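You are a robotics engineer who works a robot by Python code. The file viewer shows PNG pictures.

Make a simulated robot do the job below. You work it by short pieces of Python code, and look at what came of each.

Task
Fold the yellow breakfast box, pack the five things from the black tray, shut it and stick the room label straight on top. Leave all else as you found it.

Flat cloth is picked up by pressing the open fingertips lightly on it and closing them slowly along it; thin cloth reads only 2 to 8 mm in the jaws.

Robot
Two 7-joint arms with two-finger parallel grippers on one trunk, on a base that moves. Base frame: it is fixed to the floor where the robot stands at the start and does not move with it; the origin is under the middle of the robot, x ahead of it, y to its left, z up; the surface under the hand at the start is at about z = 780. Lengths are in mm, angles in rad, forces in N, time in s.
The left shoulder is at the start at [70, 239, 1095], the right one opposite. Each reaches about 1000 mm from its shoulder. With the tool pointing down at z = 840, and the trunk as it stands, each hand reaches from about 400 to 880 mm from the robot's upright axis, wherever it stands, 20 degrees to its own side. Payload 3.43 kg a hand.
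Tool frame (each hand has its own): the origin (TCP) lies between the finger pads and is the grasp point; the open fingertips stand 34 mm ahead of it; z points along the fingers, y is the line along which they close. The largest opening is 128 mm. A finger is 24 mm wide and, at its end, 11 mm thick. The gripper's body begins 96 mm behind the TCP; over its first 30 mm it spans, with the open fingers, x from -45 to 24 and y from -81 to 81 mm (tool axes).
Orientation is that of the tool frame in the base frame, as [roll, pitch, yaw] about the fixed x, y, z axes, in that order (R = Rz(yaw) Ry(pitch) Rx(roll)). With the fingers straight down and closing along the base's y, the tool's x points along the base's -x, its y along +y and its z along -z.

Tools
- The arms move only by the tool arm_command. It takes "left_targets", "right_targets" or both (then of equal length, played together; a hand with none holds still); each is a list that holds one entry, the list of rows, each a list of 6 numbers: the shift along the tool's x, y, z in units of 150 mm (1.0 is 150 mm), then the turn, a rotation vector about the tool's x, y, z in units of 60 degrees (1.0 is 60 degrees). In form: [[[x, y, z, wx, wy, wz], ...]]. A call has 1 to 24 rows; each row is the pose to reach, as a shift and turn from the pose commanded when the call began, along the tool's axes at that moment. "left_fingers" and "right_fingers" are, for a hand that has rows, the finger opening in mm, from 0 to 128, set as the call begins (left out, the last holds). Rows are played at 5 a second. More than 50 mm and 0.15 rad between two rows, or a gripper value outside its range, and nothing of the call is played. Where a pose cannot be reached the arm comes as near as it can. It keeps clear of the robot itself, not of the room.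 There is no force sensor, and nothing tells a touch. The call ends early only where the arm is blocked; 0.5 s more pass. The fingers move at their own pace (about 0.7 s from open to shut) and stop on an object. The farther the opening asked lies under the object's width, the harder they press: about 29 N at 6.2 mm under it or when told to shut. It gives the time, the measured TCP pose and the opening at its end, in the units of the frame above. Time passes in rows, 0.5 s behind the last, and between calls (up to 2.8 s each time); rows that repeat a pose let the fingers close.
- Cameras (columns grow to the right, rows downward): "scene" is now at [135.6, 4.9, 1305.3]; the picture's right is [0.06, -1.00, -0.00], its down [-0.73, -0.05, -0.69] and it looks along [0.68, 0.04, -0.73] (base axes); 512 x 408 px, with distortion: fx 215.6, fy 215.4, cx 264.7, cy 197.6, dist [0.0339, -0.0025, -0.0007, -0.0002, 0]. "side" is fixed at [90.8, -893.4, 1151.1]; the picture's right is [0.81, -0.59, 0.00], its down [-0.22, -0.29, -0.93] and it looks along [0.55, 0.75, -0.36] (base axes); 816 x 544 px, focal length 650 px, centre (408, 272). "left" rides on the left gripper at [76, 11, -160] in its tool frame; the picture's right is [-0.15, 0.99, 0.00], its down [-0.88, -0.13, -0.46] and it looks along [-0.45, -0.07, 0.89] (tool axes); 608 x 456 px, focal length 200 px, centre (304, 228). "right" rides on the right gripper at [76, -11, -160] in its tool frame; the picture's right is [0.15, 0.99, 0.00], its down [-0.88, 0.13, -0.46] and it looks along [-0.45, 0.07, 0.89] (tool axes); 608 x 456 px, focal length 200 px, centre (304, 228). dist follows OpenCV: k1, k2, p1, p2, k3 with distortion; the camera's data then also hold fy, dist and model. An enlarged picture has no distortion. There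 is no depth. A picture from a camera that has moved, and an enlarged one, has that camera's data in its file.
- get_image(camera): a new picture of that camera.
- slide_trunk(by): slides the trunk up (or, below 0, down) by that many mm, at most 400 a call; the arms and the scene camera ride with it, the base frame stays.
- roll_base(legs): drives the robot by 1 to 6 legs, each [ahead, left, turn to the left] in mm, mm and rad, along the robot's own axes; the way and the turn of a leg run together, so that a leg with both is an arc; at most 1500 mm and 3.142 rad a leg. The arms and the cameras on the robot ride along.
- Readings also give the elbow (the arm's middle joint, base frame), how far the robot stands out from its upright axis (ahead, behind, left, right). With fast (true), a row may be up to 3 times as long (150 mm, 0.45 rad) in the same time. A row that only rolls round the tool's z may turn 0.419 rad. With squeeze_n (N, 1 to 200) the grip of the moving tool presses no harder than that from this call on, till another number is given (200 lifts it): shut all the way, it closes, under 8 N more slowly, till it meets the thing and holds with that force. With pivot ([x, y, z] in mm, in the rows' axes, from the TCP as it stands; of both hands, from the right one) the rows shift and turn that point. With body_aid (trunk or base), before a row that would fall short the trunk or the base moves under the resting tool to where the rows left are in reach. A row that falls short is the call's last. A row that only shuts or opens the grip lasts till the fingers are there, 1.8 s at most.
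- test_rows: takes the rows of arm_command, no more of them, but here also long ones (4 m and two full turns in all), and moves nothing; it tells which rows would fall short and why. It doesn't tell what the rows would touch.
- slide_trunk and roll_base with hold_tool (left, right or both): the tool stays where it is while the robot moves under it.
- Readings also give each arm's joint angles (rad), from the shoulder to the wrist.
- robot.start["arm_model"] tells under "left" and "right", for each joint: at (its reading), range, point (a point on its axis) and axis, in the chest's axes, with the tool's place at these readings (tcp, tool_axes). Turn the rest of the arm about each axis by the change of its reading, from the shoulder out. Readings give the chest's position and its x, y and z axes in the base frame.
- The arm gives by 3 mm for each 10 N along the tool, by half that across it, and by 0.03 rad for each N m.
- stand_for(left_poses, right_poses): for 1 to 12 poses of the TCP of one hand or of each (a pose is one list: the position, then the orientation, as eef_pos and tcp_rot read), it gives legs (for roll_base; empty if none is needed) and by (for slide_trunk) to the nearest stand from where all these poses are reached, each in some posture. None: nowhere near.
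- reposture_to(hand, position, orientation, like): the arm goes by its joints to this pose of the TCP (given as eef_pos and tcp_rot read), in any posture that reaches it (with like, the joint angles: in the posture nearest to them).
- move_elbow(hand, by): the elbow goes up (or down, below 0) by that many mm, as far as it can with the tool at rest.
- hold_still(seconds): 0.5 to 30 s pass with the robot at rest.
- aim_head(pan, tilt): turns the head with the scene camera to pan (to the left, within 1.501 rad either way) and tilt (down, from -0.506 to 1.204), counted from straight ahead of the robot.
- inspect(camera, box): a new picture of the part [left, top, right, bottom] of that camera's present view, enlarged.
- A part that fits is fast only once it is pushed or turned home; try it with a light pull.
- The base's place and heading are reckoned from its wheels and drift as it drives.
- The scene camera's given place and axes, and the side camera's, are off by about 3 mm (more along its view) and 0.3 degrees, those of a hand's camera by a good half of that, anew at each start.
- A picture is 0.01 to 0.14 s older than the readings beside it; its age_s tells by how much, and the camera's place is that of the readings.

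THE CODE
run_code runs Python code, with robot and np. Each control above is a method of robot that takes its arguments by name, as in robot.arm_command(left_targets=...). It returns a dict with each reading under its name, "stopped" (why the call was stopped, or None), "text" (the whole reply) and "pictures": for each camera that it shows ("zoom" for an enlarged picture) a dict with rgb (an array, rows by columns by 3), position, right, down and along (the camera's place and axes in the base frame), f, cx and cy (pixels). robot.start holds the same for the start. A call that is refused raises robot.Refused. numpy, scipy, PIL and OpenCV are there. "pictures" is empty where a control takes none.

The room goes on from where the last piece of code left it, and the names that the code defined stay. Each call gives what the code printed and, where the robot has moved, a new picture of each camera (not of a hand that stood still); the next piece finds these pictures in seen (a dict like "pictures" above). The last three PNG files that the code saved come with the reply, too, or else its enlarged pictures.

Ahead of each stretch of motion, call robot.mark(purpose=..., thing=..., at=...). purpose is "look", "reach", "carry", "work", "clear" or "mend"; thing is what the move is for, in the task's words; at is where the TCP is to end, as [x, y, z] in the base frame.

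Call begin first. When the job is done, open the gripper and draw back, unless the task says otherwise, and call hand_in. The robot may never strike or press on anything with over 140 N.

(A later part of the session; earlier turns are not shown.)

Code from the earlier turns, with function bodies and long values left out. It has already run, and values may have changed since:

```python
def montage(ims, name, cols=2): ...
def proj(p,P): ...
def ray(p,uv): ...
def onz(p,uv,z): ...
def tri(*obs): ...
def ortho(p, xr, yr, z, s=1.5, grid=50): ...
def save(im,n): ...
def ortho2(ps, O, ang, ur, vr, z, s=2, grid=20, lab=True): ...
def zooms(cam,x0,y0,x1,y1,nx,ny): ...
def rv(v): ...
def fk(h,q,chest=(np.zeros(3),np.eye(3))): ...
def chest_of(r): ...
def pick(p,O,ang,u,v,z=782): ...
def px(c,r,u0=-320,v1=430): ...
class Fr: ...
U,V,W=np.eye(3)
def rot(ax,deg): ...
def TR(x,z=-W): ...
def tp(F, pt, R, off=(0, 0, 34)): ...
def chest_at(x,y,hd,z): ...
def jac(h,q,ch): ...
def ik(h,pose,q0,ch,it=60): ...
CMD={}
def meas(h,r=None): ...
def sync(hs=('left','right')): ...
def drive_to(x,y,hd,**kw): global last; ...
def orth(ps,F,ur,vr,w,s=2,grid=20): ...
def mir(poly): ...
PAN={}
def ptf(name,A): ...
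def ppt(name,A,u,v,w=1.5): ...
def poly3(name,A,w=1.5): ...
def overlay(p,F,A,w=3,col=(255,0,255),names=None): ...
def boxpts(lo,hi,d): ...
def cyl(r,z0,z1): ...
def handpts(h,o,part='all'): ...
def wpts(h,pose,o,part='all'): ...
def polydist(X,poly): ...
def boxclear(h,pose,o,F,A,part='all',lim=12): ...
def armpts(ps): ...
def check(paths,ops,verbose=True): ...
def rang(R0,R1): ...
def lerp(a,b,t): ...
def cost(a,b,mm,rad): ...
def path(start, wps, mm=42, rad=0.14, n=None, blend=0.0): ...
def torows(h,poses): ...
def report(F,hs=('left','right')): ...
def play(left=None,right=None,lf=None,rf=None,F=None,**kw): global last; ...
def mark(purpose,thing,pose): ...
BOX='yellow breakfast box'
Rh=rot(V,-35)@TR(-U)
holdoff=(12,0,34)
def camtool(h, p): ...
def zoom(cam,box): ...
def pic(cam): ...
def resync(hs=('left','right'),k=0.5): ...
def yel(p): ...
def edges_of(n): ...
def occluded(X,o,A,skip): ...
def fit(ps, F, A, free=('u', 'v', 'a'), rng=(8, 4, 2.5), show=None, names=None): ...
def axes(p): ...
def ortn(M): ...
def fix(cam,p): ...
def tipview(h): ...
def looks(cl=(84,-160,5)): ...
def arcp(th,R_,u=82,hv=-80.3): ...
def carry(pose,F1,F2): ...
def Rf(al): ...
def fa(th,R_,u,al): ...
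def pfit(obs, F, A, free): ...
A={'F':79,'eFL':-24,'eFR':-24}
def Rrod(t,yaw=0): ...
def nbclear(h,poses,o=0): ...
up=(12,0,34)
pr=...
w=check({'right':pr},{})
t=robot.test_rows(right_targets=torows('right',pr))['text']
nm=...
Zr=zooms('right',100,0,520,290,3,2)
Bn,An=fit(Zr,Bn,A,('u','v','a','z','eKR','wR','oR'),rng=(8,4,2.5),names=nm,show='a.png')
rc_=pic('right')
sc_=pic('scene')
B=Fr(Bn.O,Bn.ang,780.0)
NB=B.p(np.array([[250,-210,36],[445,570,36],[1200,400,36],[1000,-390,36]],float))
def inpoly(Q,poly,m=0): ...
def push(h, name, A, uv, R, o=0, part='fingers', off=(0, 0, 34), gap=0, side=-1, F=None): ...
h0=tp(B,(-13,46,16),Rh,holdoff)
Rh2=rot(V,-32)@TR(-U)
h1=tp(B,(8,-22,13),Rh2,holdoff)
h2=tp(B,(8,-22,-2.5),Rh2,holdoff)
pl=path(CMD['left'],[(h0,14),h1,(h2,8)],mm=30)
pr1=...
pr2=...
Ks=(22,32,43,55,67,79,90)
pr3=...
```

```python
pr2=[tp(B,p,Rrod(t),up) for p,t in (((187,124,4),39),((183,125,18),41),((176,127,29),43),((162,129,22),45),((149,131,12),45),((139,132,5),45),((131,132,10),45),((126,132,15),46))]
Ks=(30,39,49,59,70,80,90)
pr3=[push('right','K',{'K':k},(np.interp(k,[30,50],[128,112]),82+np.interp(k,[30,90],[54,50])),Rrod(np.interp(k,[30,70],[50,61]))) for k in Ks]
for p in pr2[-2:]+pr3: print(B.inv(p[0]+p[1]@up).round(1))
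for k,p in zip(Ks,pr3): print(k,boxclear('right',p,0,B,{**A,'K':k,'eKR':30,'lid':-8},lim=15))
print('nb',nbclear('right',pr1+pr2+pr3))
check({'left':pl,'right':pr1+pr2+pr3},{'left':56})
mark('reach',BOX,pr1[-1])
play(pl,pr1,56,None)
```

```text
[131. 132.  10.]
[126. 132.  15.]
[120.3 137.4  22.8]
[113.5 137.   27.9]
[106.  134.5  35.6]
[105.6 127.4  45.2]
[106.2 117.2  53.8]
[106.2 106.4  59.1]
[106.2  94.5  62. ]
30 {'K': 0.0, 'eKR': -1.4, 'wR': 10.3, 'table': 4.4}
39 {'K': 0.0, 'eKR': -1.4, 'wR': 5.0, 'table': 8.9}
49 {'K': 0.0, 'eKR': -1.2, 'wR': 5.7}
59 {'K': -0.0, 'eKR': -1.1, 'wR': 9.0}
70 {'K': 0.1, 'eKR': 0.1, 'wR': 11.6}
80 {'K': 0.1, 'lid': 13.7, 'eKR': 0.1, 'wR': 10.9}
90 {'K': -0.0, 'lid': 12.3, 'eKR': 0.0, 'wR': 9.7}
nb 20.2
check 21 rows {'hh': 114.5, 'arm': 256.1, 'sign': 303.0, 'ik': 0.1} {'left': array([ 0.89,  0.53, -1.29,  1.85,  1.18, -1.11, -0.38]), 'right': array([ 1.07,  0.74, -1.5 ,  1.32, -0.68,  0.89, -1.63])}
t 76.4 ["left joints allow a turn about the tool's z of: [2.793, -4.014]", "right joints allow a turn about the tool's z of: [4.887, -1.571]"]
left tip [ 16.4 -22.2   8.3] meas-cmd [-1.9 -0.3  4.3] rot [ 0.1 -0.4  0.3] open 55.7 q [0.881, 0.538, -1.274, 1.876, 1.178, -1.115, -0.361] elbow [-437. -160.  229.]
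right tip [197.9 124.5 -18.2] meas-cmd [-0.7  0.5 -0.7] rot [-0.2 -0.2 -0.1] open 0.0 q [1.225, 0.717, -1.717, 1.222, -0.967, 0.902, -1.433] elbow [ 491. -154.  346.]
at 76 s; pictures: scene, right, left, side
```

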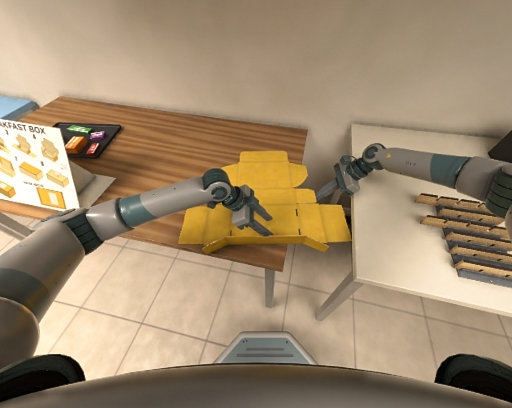

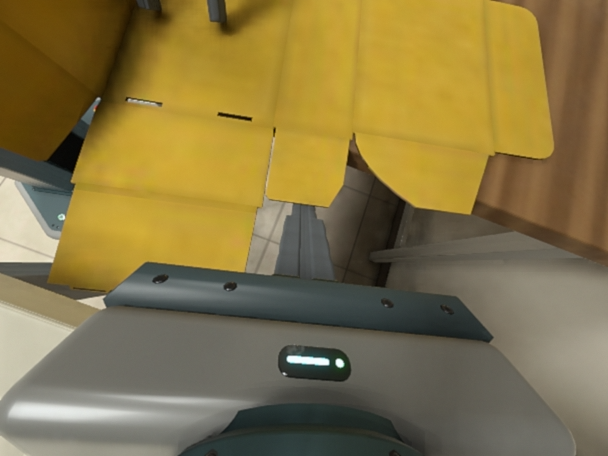

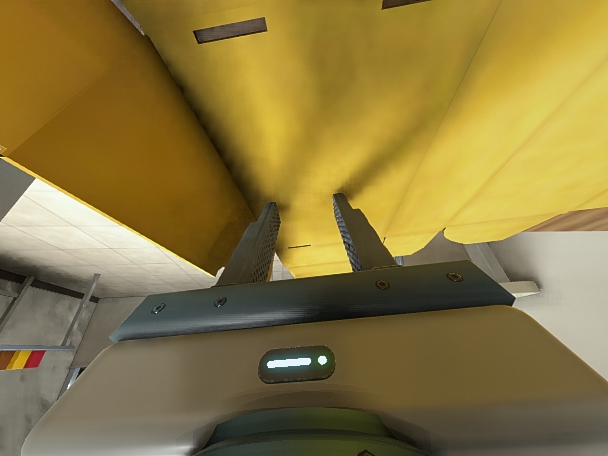

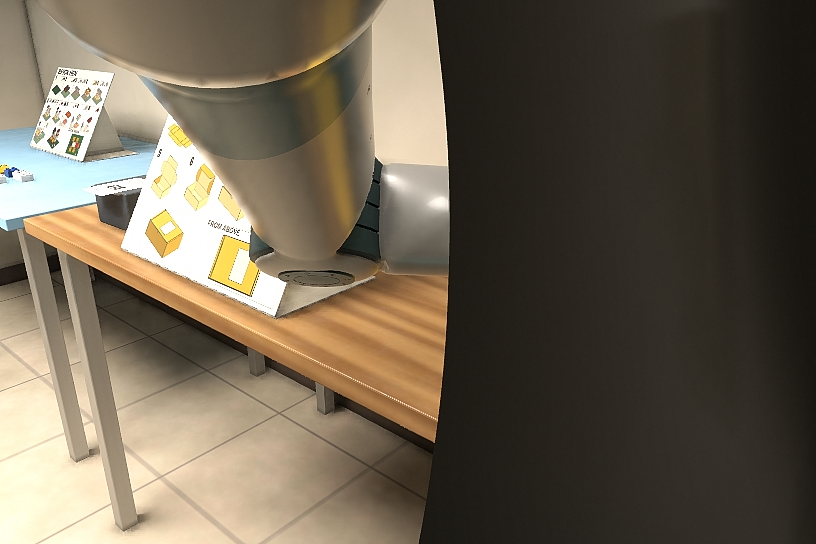

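```python
mark('work',BOX,pr3[1])
play(None,pr2+pr3[:2])
A.update(K=39,eKR=35,lid=-8)
save(overlay(zoom('scene',[170,110,370,270]),B,A),'a.png'); save(overlay(pic('left'),B,A),'b.png')
```

```text
t 79.0 ["right joints allow a turn about the tool's z of: [5.236, -1.571]"]
right tip [118.9 136.9  20.1] meas-cmd [-2.  -0.2  1.8] rot [ 0.1 -0.1  0.1] open 0.0 q [1.141, 0.646, -1.571, 1.157, -0.775, 0.929, -1.573] elbow [ 466. -148.  316.]
at 79 s; pictures: scene, right, side, a.png, b.png
```

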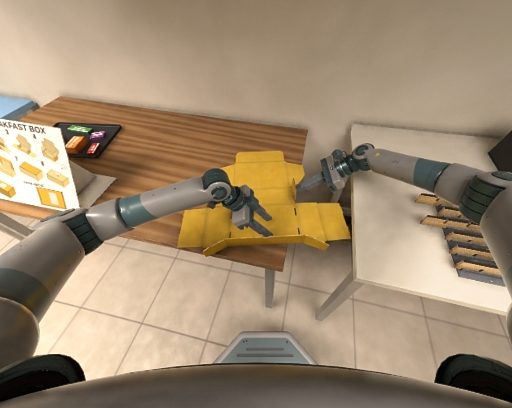

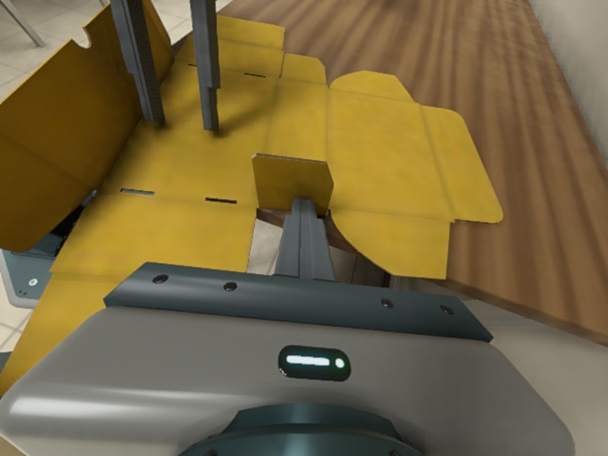

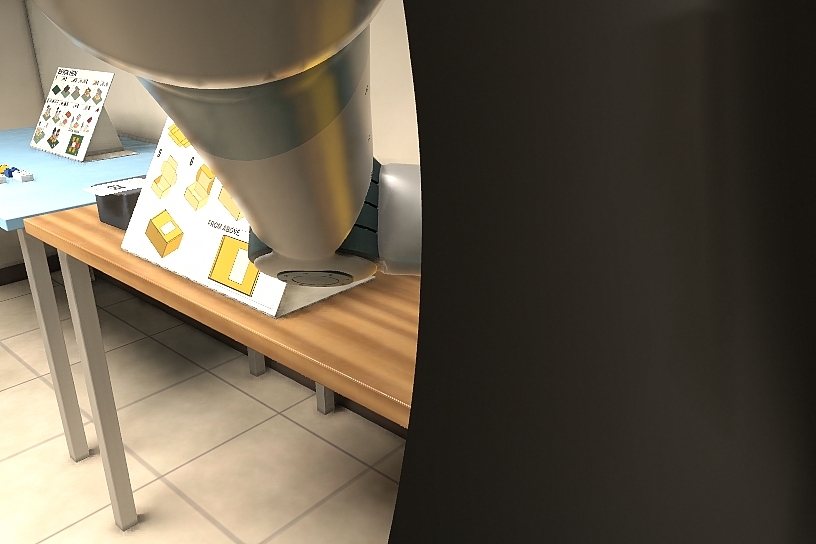

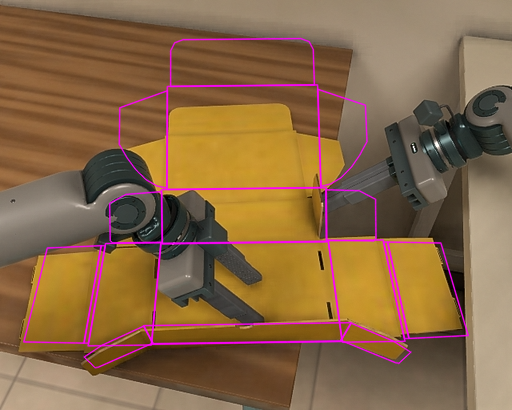

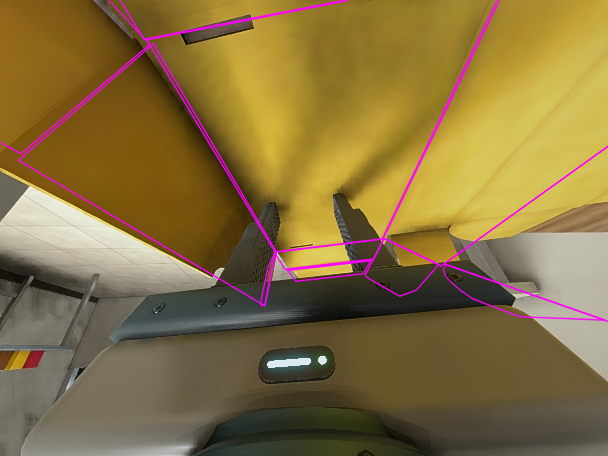

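```python
A.update(K=0,eKR=95,lid=0)
Zr=zooms('right',200,0,520,290,2,2); Zc=zooms('scene',170,135,360,265,2,2)
nm=[n for n in PAN if n not in('F','eFL','eFR','eKR')]
Bn,An=fit(Zr+Zc,B.shift(-5,0,2),A,('u','v','a','K','lid'),rng=(14,8,4,2.5),names=nm)
z1=zoom('right',[220,130,400,265]); z2=zoom('left',[360,190,520,310]); z3=zoom('scene',[270,160,330,210])
montage([overlay(z,Bn,An) for z in (z1,z2,z3)]+[z['rgb'] for z in (z1,z2,z3)],'a.png',3); report(Bn)
```

```text
fit {'u': np.float64(-1.38), 'v': np.float64(-0.3), 'a': np.float64(0.32), 'K': np.float64(1.85), 'lid': np.float64(-2.67)} n 262 med 0.93 {'K': np.float64(1.8), 'lid': np.float64(-2.7)}
left tip [ 21.1 -22.9   9.1] meas-cmd [-2.7 -0.4  5.1] rot [ 0.  -0.4  0.5] open 56.2 q [0.881, 0.539, -1.274, 1.878, 1.176, -1.119, -0.356] elbow [-438. -144.  230.]
right tip [130.7 132.   20.1] meas-cmd [-2.  -0.1  1.8] rot [ 0.1 -0.1  0.1] open 0.0 q [1.141, 0.646, -1.571, 1.157, -0.775, 0.929, -1.573] elbow [ 466. -167.  316.]
at 79 s; pictures: a.png
```

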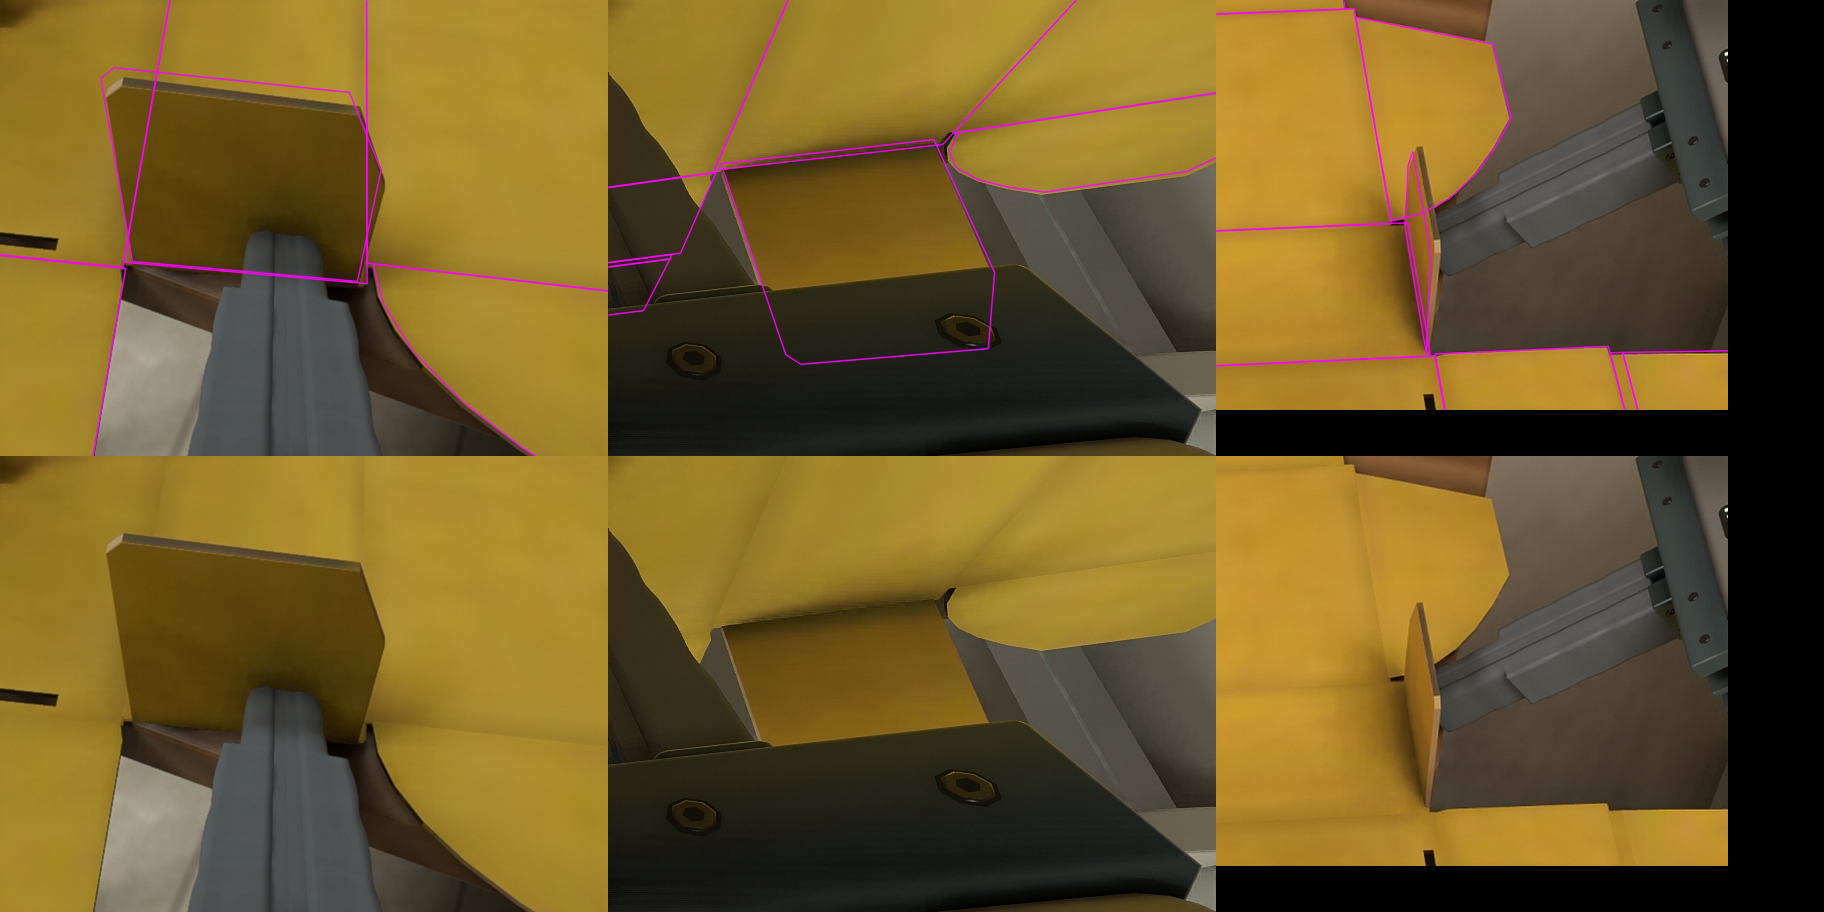

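```python
B=Fr(Bn.O,Bn.ang,780.0); A.update(K=0,lid=0,eKR=91)
Rcur=B.R.T@CMD['right'][1]; Rfar=TR(V)
def rl(R0,R1,t): return lerp((np.zeros(3),R0),(np.zeros(3),R1),t)[1]
es=(92,95,100,107,115,124,133,142,150,157,163,168)
Rend=rot(W,35)@TR(V); Rend=rot(V,6)@Rend
pr=[push('right','eKR',{'eKR':e},(123+np.interp(i,[0,3,11],[30,50,56]),np.interp(i,[0,5],[130,120])),rl(Rcur,Rend,(i+1)/len(es))) for i,e in enumerate(es)]
print([round(rang(a[1],b[1]),3) for a,b in zip([CMD['right']]+pr,pr)])
for p in pr: print(B.inv(p[0]+p[1][:,2]*34).round(),end=' ')
back=[push('right','eKR',{'eKR':e},(123+r,120),rl(Rend,Rfar,(i+1)/6)) for i,(e,r) in enumerate(((155,56),(138,56),(120,57),(102,58),(84,60),(66,64)))]
w=check({'right':pr+back},{}); print(robot.test_rows(right_targets=torows('right',pr+back))['text'])
```

```text
[np.float64(0.101), np.float64(0.101), np.float64(0.101), np.float64(0.101), np.float64(0.101), np.float64(0.101), np.float64(0.101), np.float64(0.101), np.float64(0.101), np.float64(0.101), np.float64(0.101), np.float64(0.101)]
[132. 130.  32.] [131. 128.  39.] [126. 126.  46.] [119. 124.  52.] [111. 122.  52.] [102. 120.  49.] [ 93. 120.  45.] [ 85. 120.  39.] [ 79. 120.  33.] [ 74. 120.  27.] [ 71. 120.  21.] [ 69. 120.  16.] check 18 rows {'hh': 29.0, 'arm': 121.5, 'sign': 310.0, 'ik': 0.0} {'left': array([ 0.88,  0.53, -1.28,  1.85,  1.18, -1.11, -0.38]), 'right': array([ 1.81,  0.26, -2.48,  1.44, -1.1 ,  0.81,  0.81])}
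every row is in reach
at 79 s; pictures: scene, side
```

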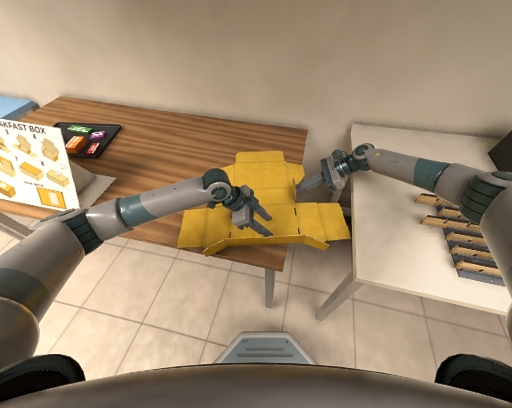

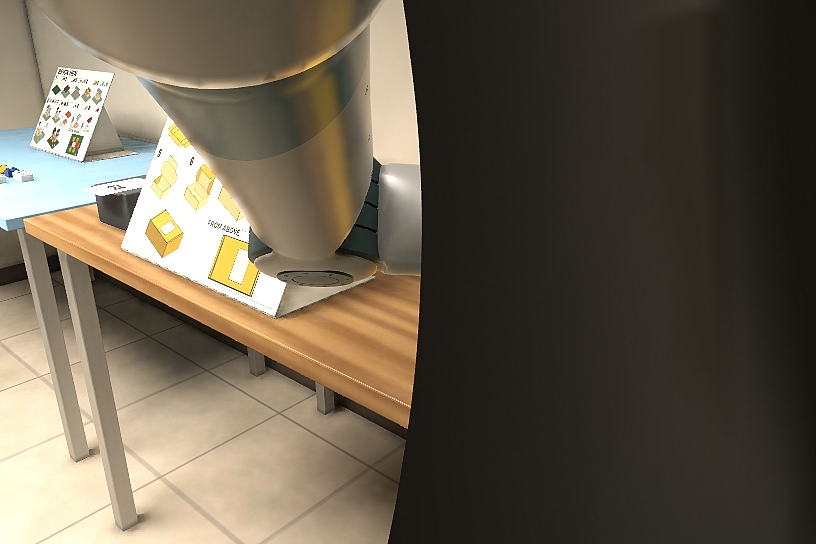

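```python
mark('work',BOX,pr[-1]); play(None,pr)
A['eKR']=165; z1=zoom('scene',[250,150,330,215]); z2=zoom('left',[360,190,520,310]); z0=pic('right')
ims=[overlay(z,B,A,w=0,names=['eKR','K']) for z in (z0,z1,z2)]
mark('clear',BOX,back[-1]); play(None,back)
A['eKR']=82; z1=zoom('scene',[250,150,330,215]); z2=zoom('left',[360,190,520,310]); z0=pic('right')
montage(ims+[overlay(z,B,A,names=['eKR','K']) for z in (z0,z1,z2)],'a.png',3)
```

```text
t 82.6 ["right joints allow a turn about the tool's z of: [2.793, -3.316]"]
right tip [ 68.4 119.8  17.1] meas-cmd [-0.4 -0.2  0.9] rot [-0.1  0.1  0.1] open 0.0 q [1.637, 0.236, -2.227, 1.37, -1.271, 0.874, 0.328] elbow [313. -62. 472.]
t 84.4 ["right joints allow a turn about the tool's z of: [2.094, -3.84]"]
right tip [165.7 118.3  52.9] meas-cmd [-1.4 -1.7  0.9] rot [-0.1 -0.1  0.1] open 0.0 q [1.709, 0.386, -2.218, 1.47, -1.356, 0.998, 0.92] elbow [373. -88. 502.]
at 84 s; pictures: scene, right, side, a.png
```

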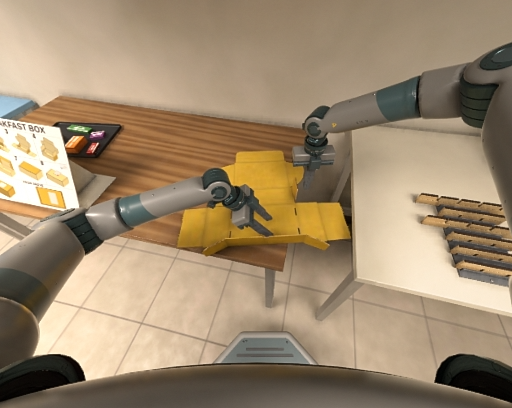

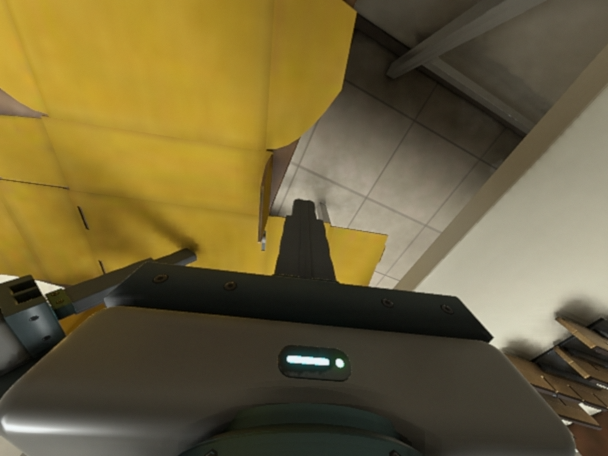

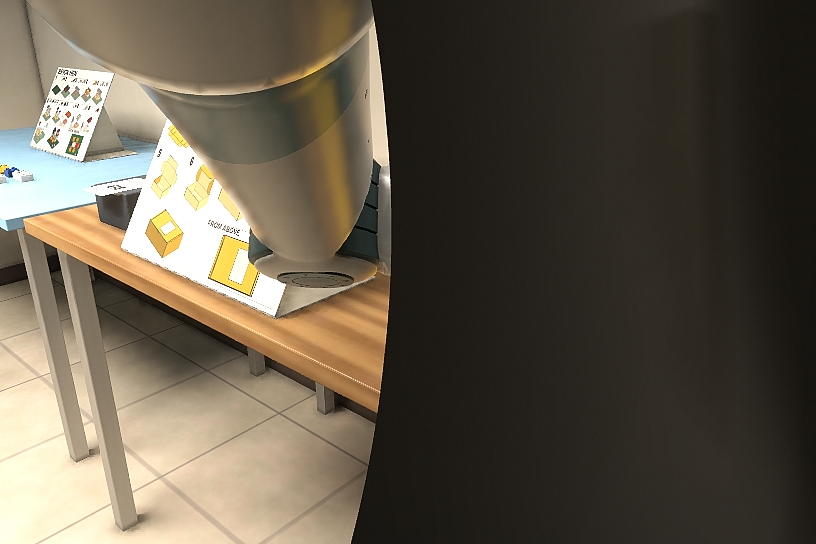

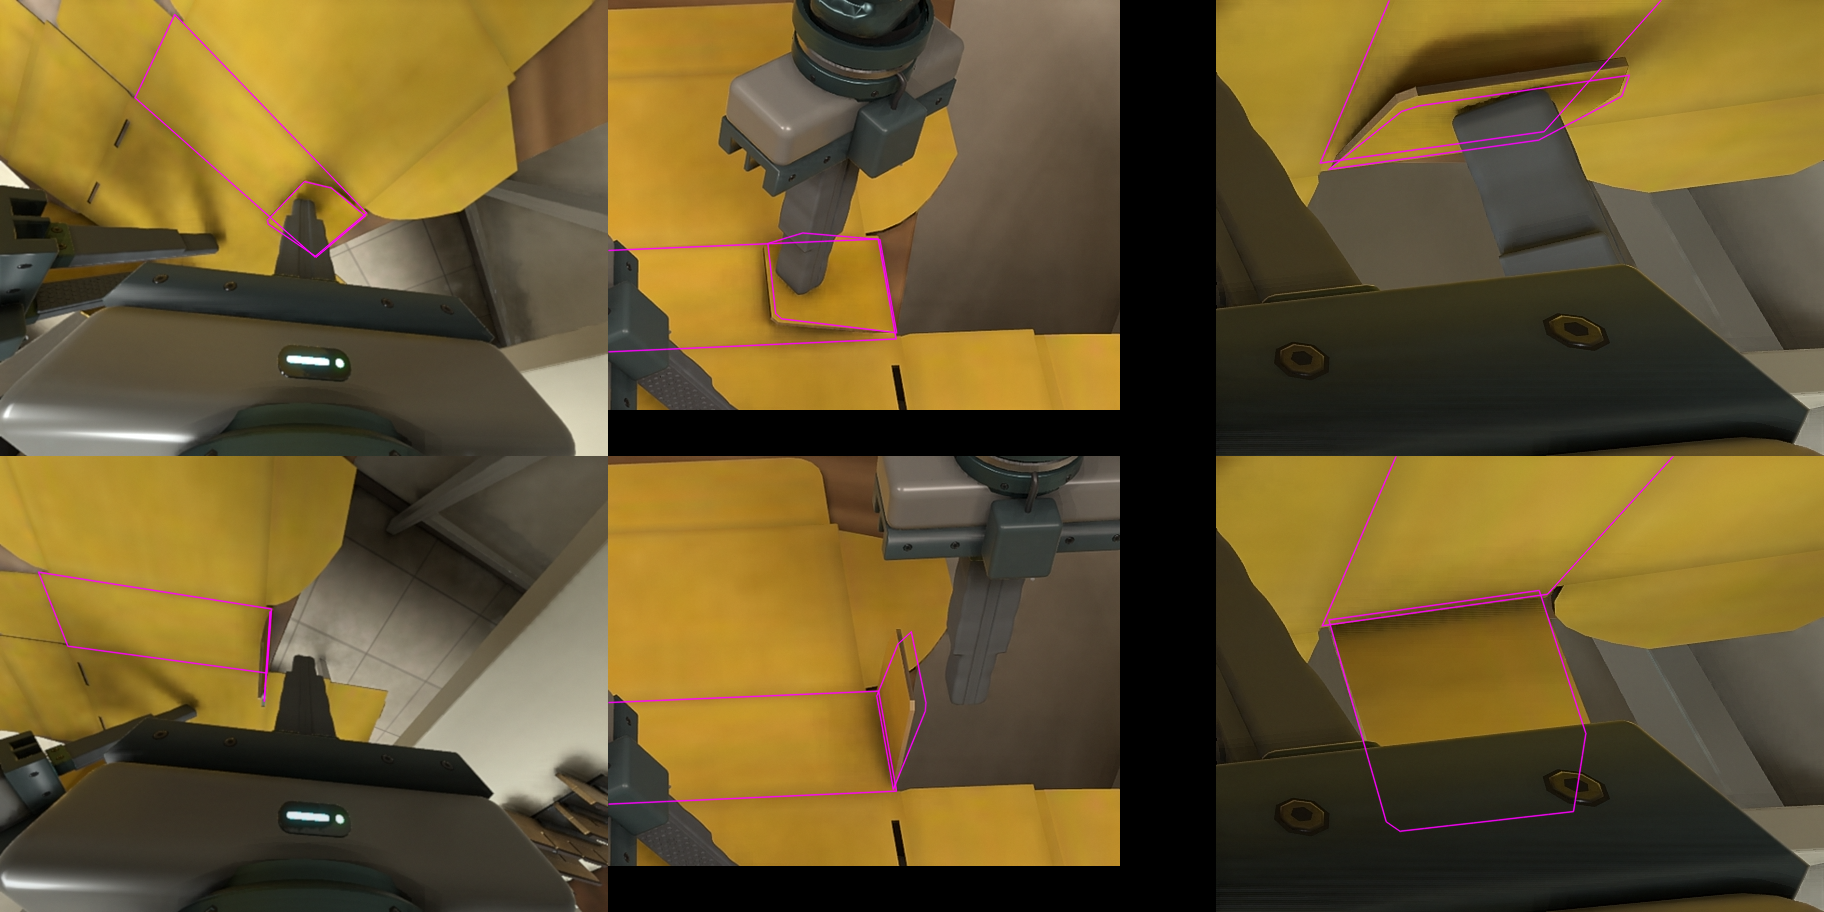

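```python
A['eKR']=89
def about(pose,F,pt,ax,deg):
    Rw=rv(F.R@(np.array(ax,float)/np.linalg.norm(ax))*np.radians(deg)); c=F.p(pt); return (c+Rw@(pose[0]-c),Rw@pose[1])
Zr=zooms('right',0,0,400,280,2,2)
Bn,_=fit(Zr,B,A,('u','v','a'),rng=(6,3),names=nm)
print('ear top',B.inv(tri((pic('right'),(262,243)),(z1,(911-608,706-456)))[0]))
for ph in (20,24):
    Rg=rot(U,-ph)@TR(V); g=tp(B,(123.5,130,18),Rg)
    g0=(g[0]-g[1][:,2]*78,g[1])
    pa=path(CMD['right'],[tp(B,(158,135,92),rl(Rfar,Rg,0.6)),g0,(g,22)],mm=25,blend=0.5)
    sw=[about(g,B,(0,82,1.5),U,k) for k in np.linspace(0,86,13)[1:]]
    print(ph,[boxclear('right',p,36,B,A,lim=8) for p in pa]); print(boxclear('right',sw[-1],3,B,{**A,'K':86},lim=30))
    check({'right':pa+sw},{}); print(robot.test_rows(right_targets=torows('right',pa+sw))['text'])
```

```text
fit {'u': np.float64(1.25), 'v': np.float64(1.33), 'a': np.float64(-0.06)} n 33 med 0.33 {}
ear top [126.83  87.88  75.4 ]
20 [{'eKR': 7.8}, {'eKR': 6.2}, {}, {}, {}, {}, {}, {}]
{'F': -0.9, 'K': 10.9, 'lid': 23.5, 'eFR': -0.8, 'eKR': -0.8, 'wR': 25.3}
check 20 rows {'hh': 36.6, 'arm': 69.3, 'sign': 309.3, 'ik': 68.4} {'left': array([ 0.88,  0.53, -1.28,  1.85,  1.18, -1.12, -0.38]), 'right': array([ 1.59,  0.09, -2.57,  2.11, -2.86,  1.65,  2.61])}
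right hand would fall short: row 18, 19, 20 (row 18: joint 3, 5 at its end (1 is at the shoulder); short by 4.0 mm and 0.052 rad; another posture of the arm reaches the last pose; with body_aid the robot looks for a place from which the rows are in reach)
24 [{'eKR': 7.7}, {'eKR': 6.1}, {}, {}, {}, {}, {}, {}]
{'F': 5.5, 'K': 10.1, 'lid': 23.4, 'eFR': 7.1, 'eKR': -0.8, 'wR': 25.2}
check 20 rows {'hh': 41.6, 'arm': 78.5, 'sign': 309.3, 'ik': 53.3} {'left': array([ 0.88,  0.53, -1.28,  1.85,  1.18, -1.12, -0.38]), 'right': array([ 1.62,  0.13, -2.57,  2.12, -2.86,  1.57,  2.58])}
right hand would fall short: row 19, 20 (row 19: joint 3, 5 at its end (1 is at the shoulder); short by 9.0 mm and 0.122 rad; another posture of the arm reaches the last pose; with body_aid the robot looks for a place from which the rows are in reach)
at 84 s; pictures: scene, side, 485_zoom.png, 487_zoom.png, 489_zoom.png
```

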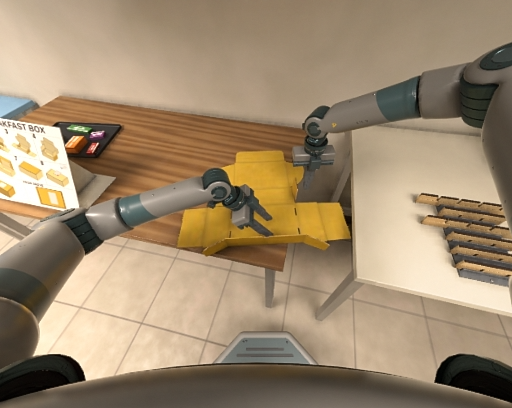

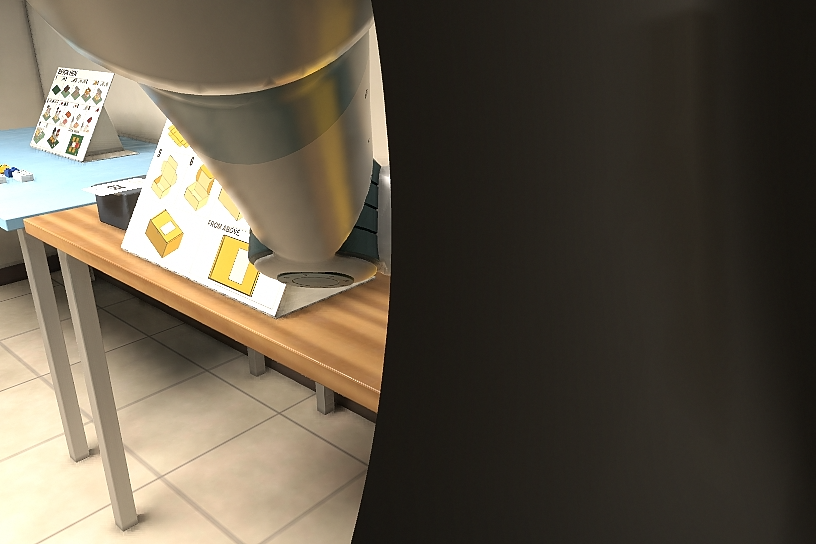

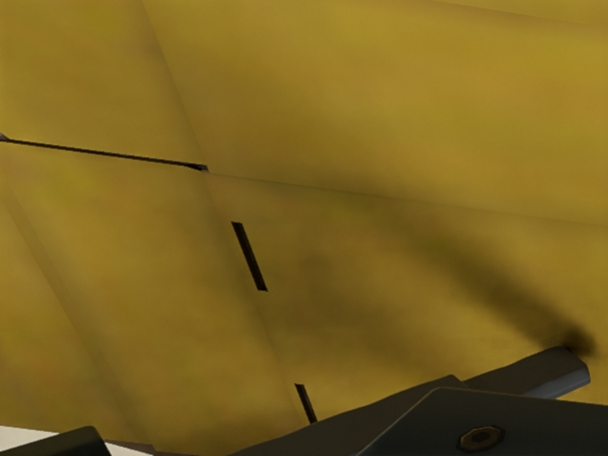

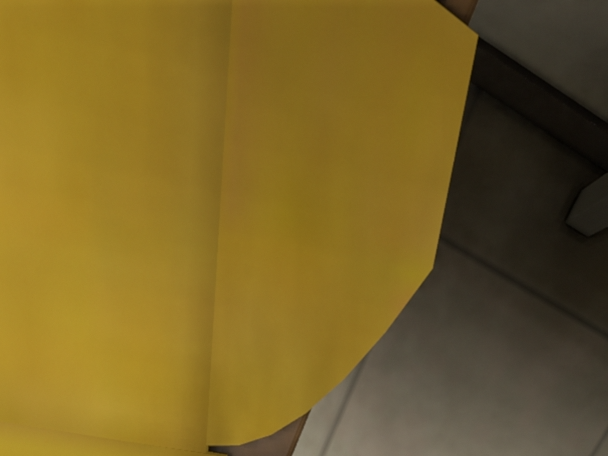

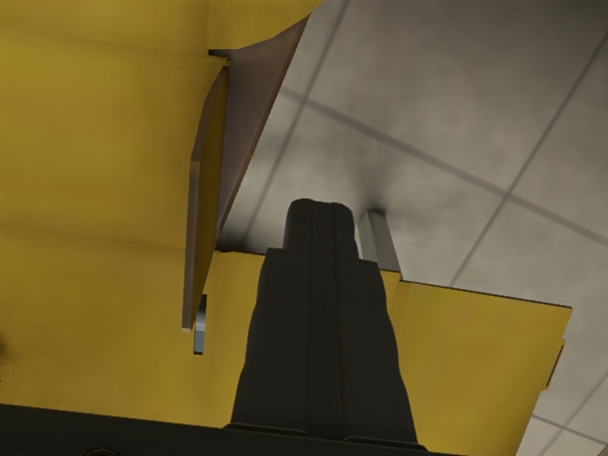

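```python
B=Fr(Bn.O,Bn.ang,780.0)
def ride(pose,name,A0,A1,F=None):
    F=F or B; R0,t0=ptf(name,A0); R1,t1=ptf(name,A1); M=R1@R0.T
    return (F.p(M@(F.inv(pose[0])-t0)+t1),F.R@M@F.R.T@pose[1])
A0={'eKR':90}
for ph,e1 in ((26,72),(26,65)):
    Rg=rot(U,-ph)@TR(V); g=tp(B,(123,129,18),Rg)
    g0=(g[0]-g[1][:,2]*76,g[1])
    pa=path(CMD['right'],[tp(B,(166,135,92),rl(Rfar,Rg,0.55)),g0,(g,22)],mm=25,blend=0.5)
    AA=[{'K':k,'eKR':np.interp(k,[30,86],[90,e1])} for k in np.linspace(0,86,14)[1:]]
    sw=[ride(g,'eKR',A0,a) for a in AA]
    print(ph,[boxclear('right',p,36,B,A,lim=8) for p in pa]); print(boxclear('right',sw[-1],3,B,{**A,**AA[-1]},lim=30),nbclear('right',sw))
    check({'right':pa+sw},{}); print(robot.test_rows(right_targets=torows('right',pa+sw))['text'])
```

```text
26 [{}, {}, {}, {}, {}, {}, {}, {}]
{'F': 4.1, 'K': 9.8, 'lid': 25.5, 'eFR': 8.7, 'eKR': -0.0, 'wR': 27.2} 63.1
check 21 rows {'hh': 56.6, 'arm': 132.0, 'sign': 309.3, 'ik': 114.9} {'left': array([ 0.88,  0.53, -1.28,  1.85,  1.18, -1.12, -0.38]), 'right': array([-0.01, -0.06, -0.04,  2.13, -2.85,  1.13, -0.33])}
right hand would fall short: row 5, 6, 20, 21 (row 5: the arm is stretched; short by 12.0 mm and 0.035 rad; another posture of the arm reaches the last pose; with body_aid the robot looks for a place from which the rows are in reach)
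26 [{}, {}, {}, {}, {}, {}, {}, {}]
{'F': 2.3, 'K': 9.8, 'lid': 26.0, 'eFR': 5.4, 'eKR': -0.0, 'wR': 27.6} 55.5
check 21 rows {'hh': 56.6, 'arm': 133.0, 'sign': 309.3, 'ik': 12.8} {'left': array([ 0.88,  0.53, -1.28,  1.85,  1.18, -1.12, -0.38]), 'right': array([ 0.16,  0.53, -0.52,  2.1 , -2.81,  0.88,  0.3 ])}
right hand would fall short: row 5, 6 (row 5: the arm is stretched; short by 12.0 mm and 0.035 rad; another posture of the arm reaches the last pose; with body_aid the robot looks for a place from which the rows are in reach)
at 84 s; pictures: scene, side
```

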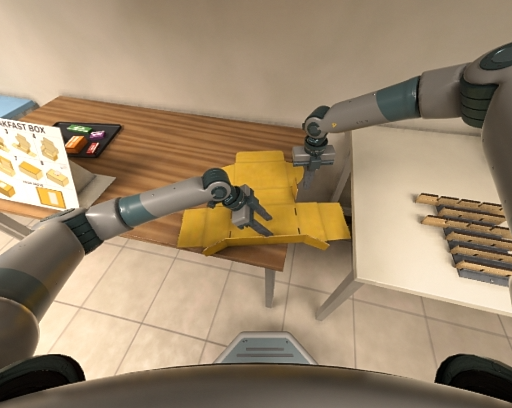

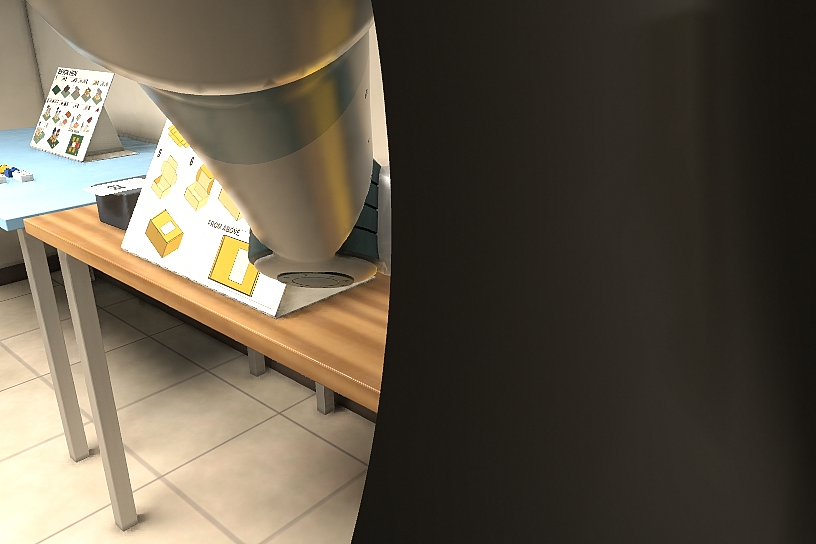

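```python
Rg=rot(U,-24)@TR(V); g=tp(B,(123,129,18),Rg)
pa=path(CMD['right'],[tp(B,(166,125,92),rl(Rfar,Rg,0.35)),tp(B,(125,130,90),rl(Rfar,Rg,0.7)),(g,22)],mm=25,blend=0.5)
AA=[{'K':k,'eKR':np.interp(k,[45,78],[90,82])} for k in np.linspace(0,78,13)[1:]]
sw=[ride(g,'eKR',A0,a) for a in AA]
print([boxclear('right',p,36,B,A,lim=8) for p in pa]); print(boxclear('right',sw[-1],3,B,{**A,**AA[-1]},lim=30),nbclear('right',sw))
w=check({'right':pa+sw},{}); t=robot.test_rows(right_targets=torows('right',pa+sw))['text']; print(t)
if 'every' in t:
    mark('reach',BOX,g); play(None,pa,None,36)
    save(overlay(zoom('right',[200,120,400,280]),B,A,names=['eKR','K']),'a.png')
```

```text
[{}, {}, {}, {}, {}, {}, {}]
{'F': 27.7, 'K': 10.2, 'lid': 24.8, 'eKR': -0.0, 'wR': 26.6} 88.1
check 19 rows {'hh': 51.1, 'arm': 122.9, 'sign': 309.3, 'ik': 551.5} {'left': array([ 0.88,  0.53, -1.28,  1.85,  1.18, -1.12, -0.38]), 'right': array([ 1.2 ,  1.29, -1.65,  2.34, -2.86,  1.5 ,  1.32])}
right hand would fall short: row 18, 19 (row 18: joint 5 at its end (1 is at the shoulder); short by 4.0 mm and 0.052 rad; another posture of the arm reaches the last pose; with body_aid the robot looks for a place from which the rows are in reach)
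at 84 s; pictures: scene, side
```

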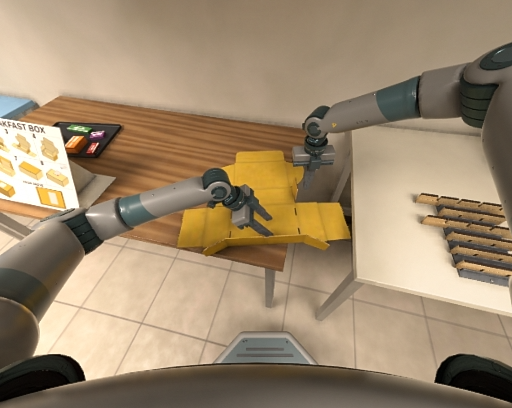

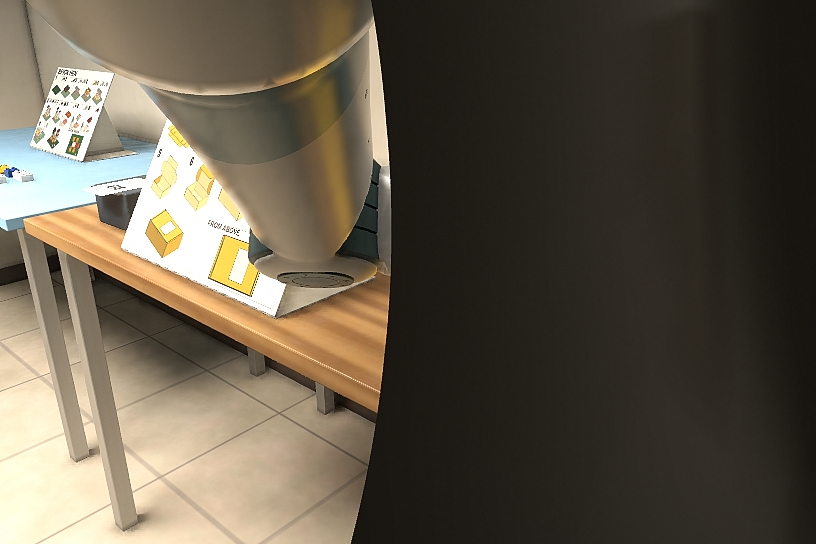

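```python
AA=[{'K':k,'eKR':90} for k in np.linspace(0,65,11)[1:]]
sw=[ride(g,'eKR',A0,a) for a in AA]
w=check({'right':pa+sw},{}); t=robot.test_rows(right_targets=torows('right',pa+sw))['text']; print(t)
if 'every' in t:
    mark('reach',BOX,g); play(None,pa,None,36)
    save(overlay(zoom('right',[200,120,400,280]),B,A,names=['eKR','K']),'a.png')
```

```text
check 17 rows {'hh': 49.7, 'arm': 119.8, 'sign': 309.3, 'ik': 0.0} {'left': array([ 0.88,  0.53, -1.28,  1.85,  1.18, -1.12, -0.38]), 'right': array([ 1.71,  0.34, -2.43,  2.06, -2.7 ,  1.11,  2.22])}
every row is in reach
t 87.3 ["right joints allow a turn about the tool's z of: [2.618, -3.316]"]
right tip [120.2 129.7  19.4] meas-cmd [-2.8  0.6  1.4] rot [ 0.1 -0.1 -0.1] open 36.1 q [1.436, 0.051, -2.096, 0.604, -1.018, 1.541, 0.415] elbow [233. -62. 393.]
at 87 s; pictures: scene, right, side, a.png
```

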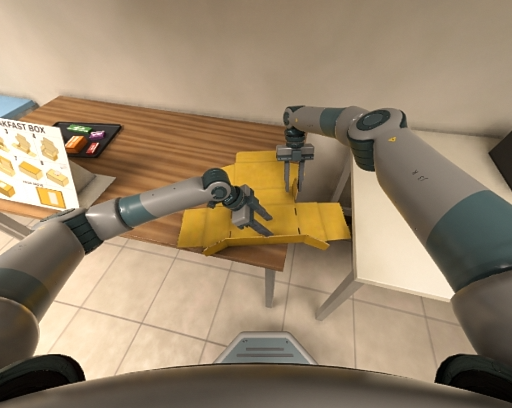

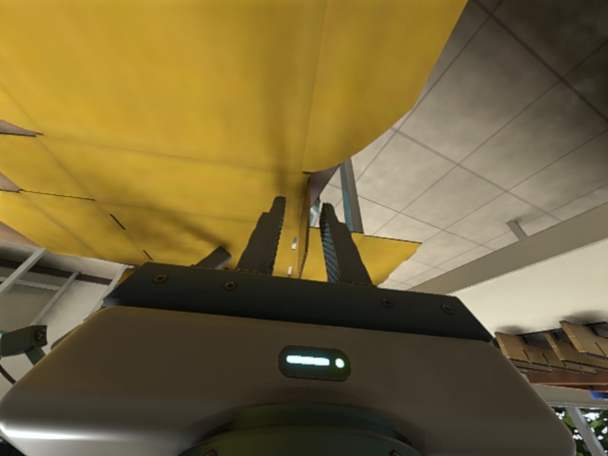

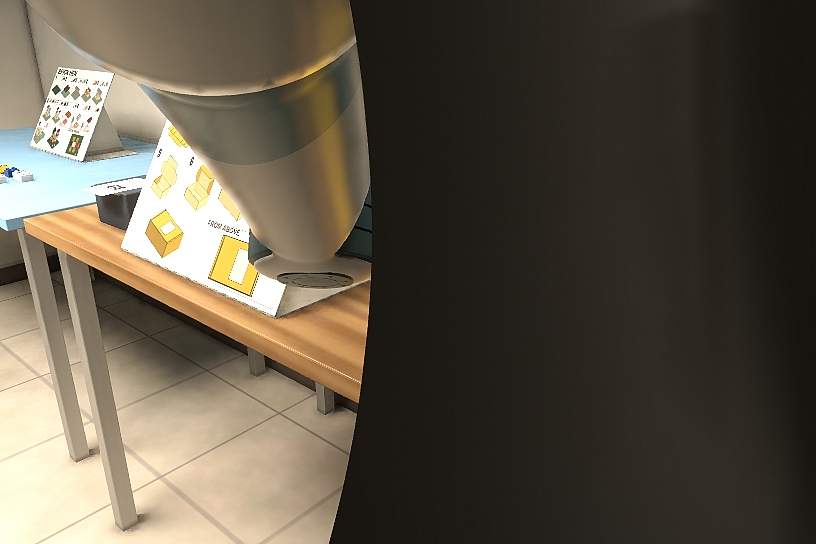

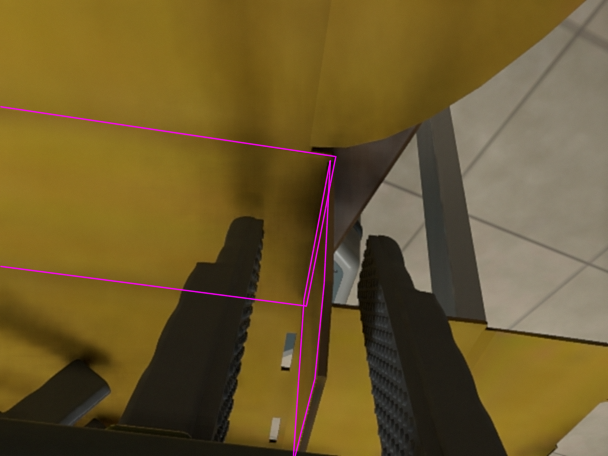

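```python
resync(('right',),0.2)
g=tp(B,(123.3,129.5,19),Rg)
mark('work',BOX,sw[-1])
play(None,[g,g],None,0)
sw=[ride(g,'eKR',A0,a) for a in AA]
play(None,sw)
A.update(K=65,eKR=90,lid=-10)
save(overlay(zoom('scene',[170,100,370,270]),B,A),'a.png'); save(overlay(pic('left'),B,A),'b.png')
```

```text
t 87.7 ["right joints allow a turn about the tool's z of: [2.618, -3.316]"]
right tip [122.6 129.1  18.8] meas-cmd [-0.7 -0.4 -0.2] rot [ 0.1 -0.  -0.1] open 2.4 q [1.436, 0.056, -2.094, 0.606, -1.018, 1.541, 0.414] elbow [232. -61. 391.]
t 90.7 ["right joints allow a turn about the tool's z of: [1.745, -5.411]"]
right tip [125.4  88.8  53. ] meas-cmd [2.1 2.4 0.9] rot [ 0.4  0.2 -0.1] open 2.3 q [1.531, 0.496, -2.168, 2.08, -2.712, 1.237, 1.97] elbow [ 412. -105.  433.]
at 91 s; pictures: scene, right, side, a.png, b.png
```

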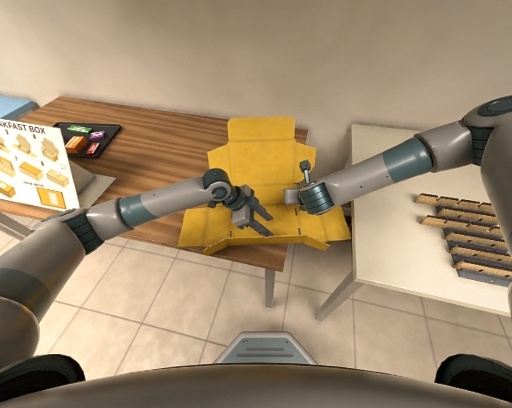

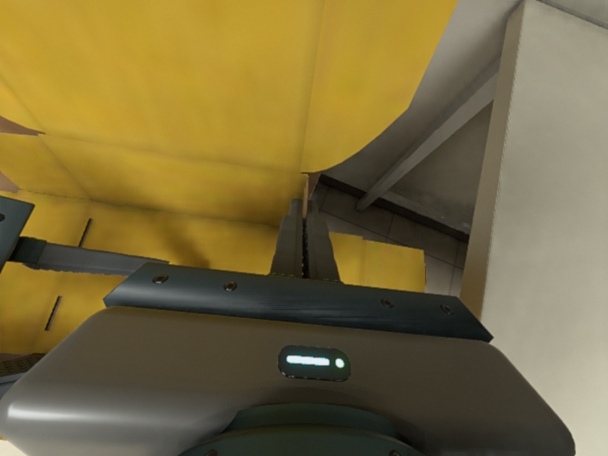

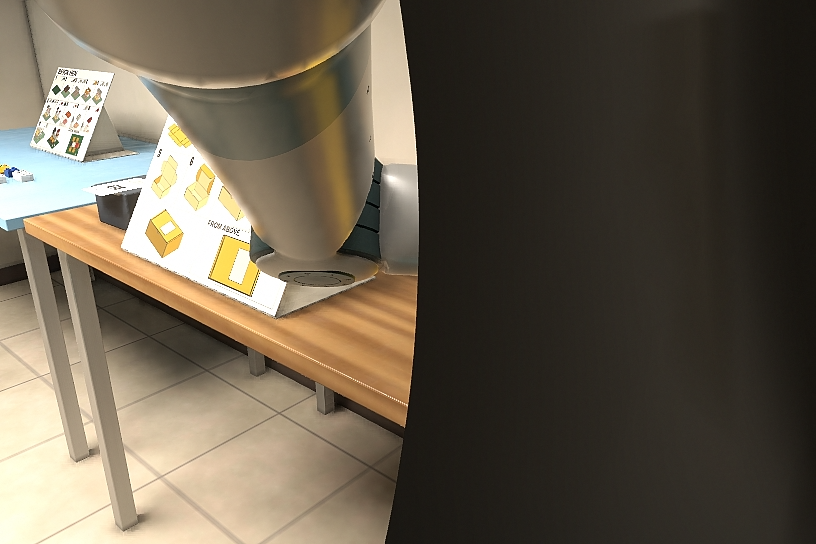

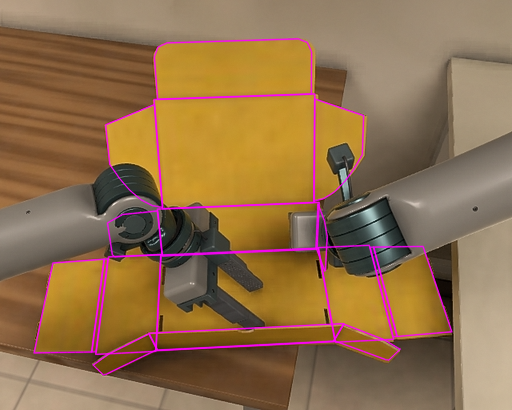

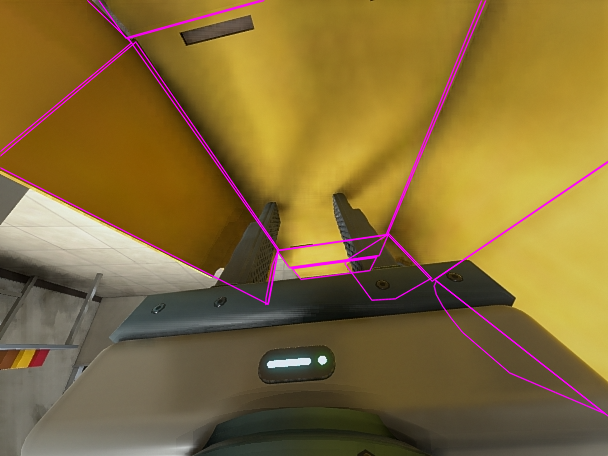

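```python
Zc=zooms('scene',170,110,360,265,2,2)
nm2=['iL','oL','iR','oR','lid','tuck','wL','wR','eKL','K']
Bn,An=fit(Zc,B,A,('u','v','a','K','lid'),rng=(6,3),names=nm2)
Rc=rot(V,-65)@TR(U); print(Rc)
def clamp(K,back=0,F=None):
    F=F or B; p=tp(F,(-88,82,20),Rc); p=(p[0]-p[1][:,2]*back,p[1]); return about(p,F,(0,82,1.5),U,K-90)
c0=clamp(65,142); c1=clamp(65)
Rc0=B.R.T@c0[1]
w1=tp(B,(0,-15,60),rot(V,-32)@rot(W,15)@TR(-U)); w2=tp(B,(-100,20,125),rot(V,-42)@TR(-V)); w3=tp(B,(-215,70,105),rot(U,-15)@rot(V,-60)@rot(W,160)@TR(-U))
pl=path(CMD['left'],[w1,w2,w3,c0,(c1,30)],blend=0.8)
print(len(pl),[boxclear('left',p,46,B,A,lim=10) for p in pl])
w=check({'left':pl+[clamp(k) for k in (72,80,88)]},{'left':46}); print(robot.test_rows(left_targets=torows('left',pl[1::2]+[pl[-1]]))['text'])
print(boxclear('left',clamp(88),3,B,{**A,'K':88,'lid':-3},lim=25,part='body'))
```

```text
fit {'u': np.float64(-0.53), 'v': np.float64(-0.48), 'a': np.float64(-0.4), 'K': np.float64(-1.17), 'lid': np.float64(7.74)} n 115 med 0.85 {'K': np.float64(63.8), 'lid': np.float64(-2.3)}
[[ 0.42  0.    0.91]
 [ 0.   -1.    0.  ]
 [ 0.91  0.   -0.42]]
31 [{}, {}, {}, {}, {}, {}, {}, {}, {}, {}, {}, {}, {}, {}, {}, {}, {}, {}, {}, {}, {}, {}, {}, {}, {}, {}, {}, {}, {}, {'table': 5.3}, {'eKL': 9.9, 'table': -6.0}]
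check 34 rows {'hh': 49.5, 'arm': 100.1, 'sign': 116.0, 'ik': 0.0} {'left': array([ 0.68,  0.65, -0.92,  1.34,  2.05, -1.01,  1.72]), 'right': array([ 1.53,  0.49, -2.17,  2.06, -2.7 ,  1.22,  1.96])}
left hand would fall short: row 12, 13, 14, 15, 16 (row 12: joint 7 at its end (1 is at the shoulder); short by 5.0 mm and 1.257 rad; another posture of the arm reaches the last pose; with body_aid the robot looks for a place from which the rows are in reach)
{'eKL': 9.9, 'wL': 19.7}
at 91 s; pictures: scene, side, 513_zoom.png, 514_zoom.png, 515_zoom.png
```

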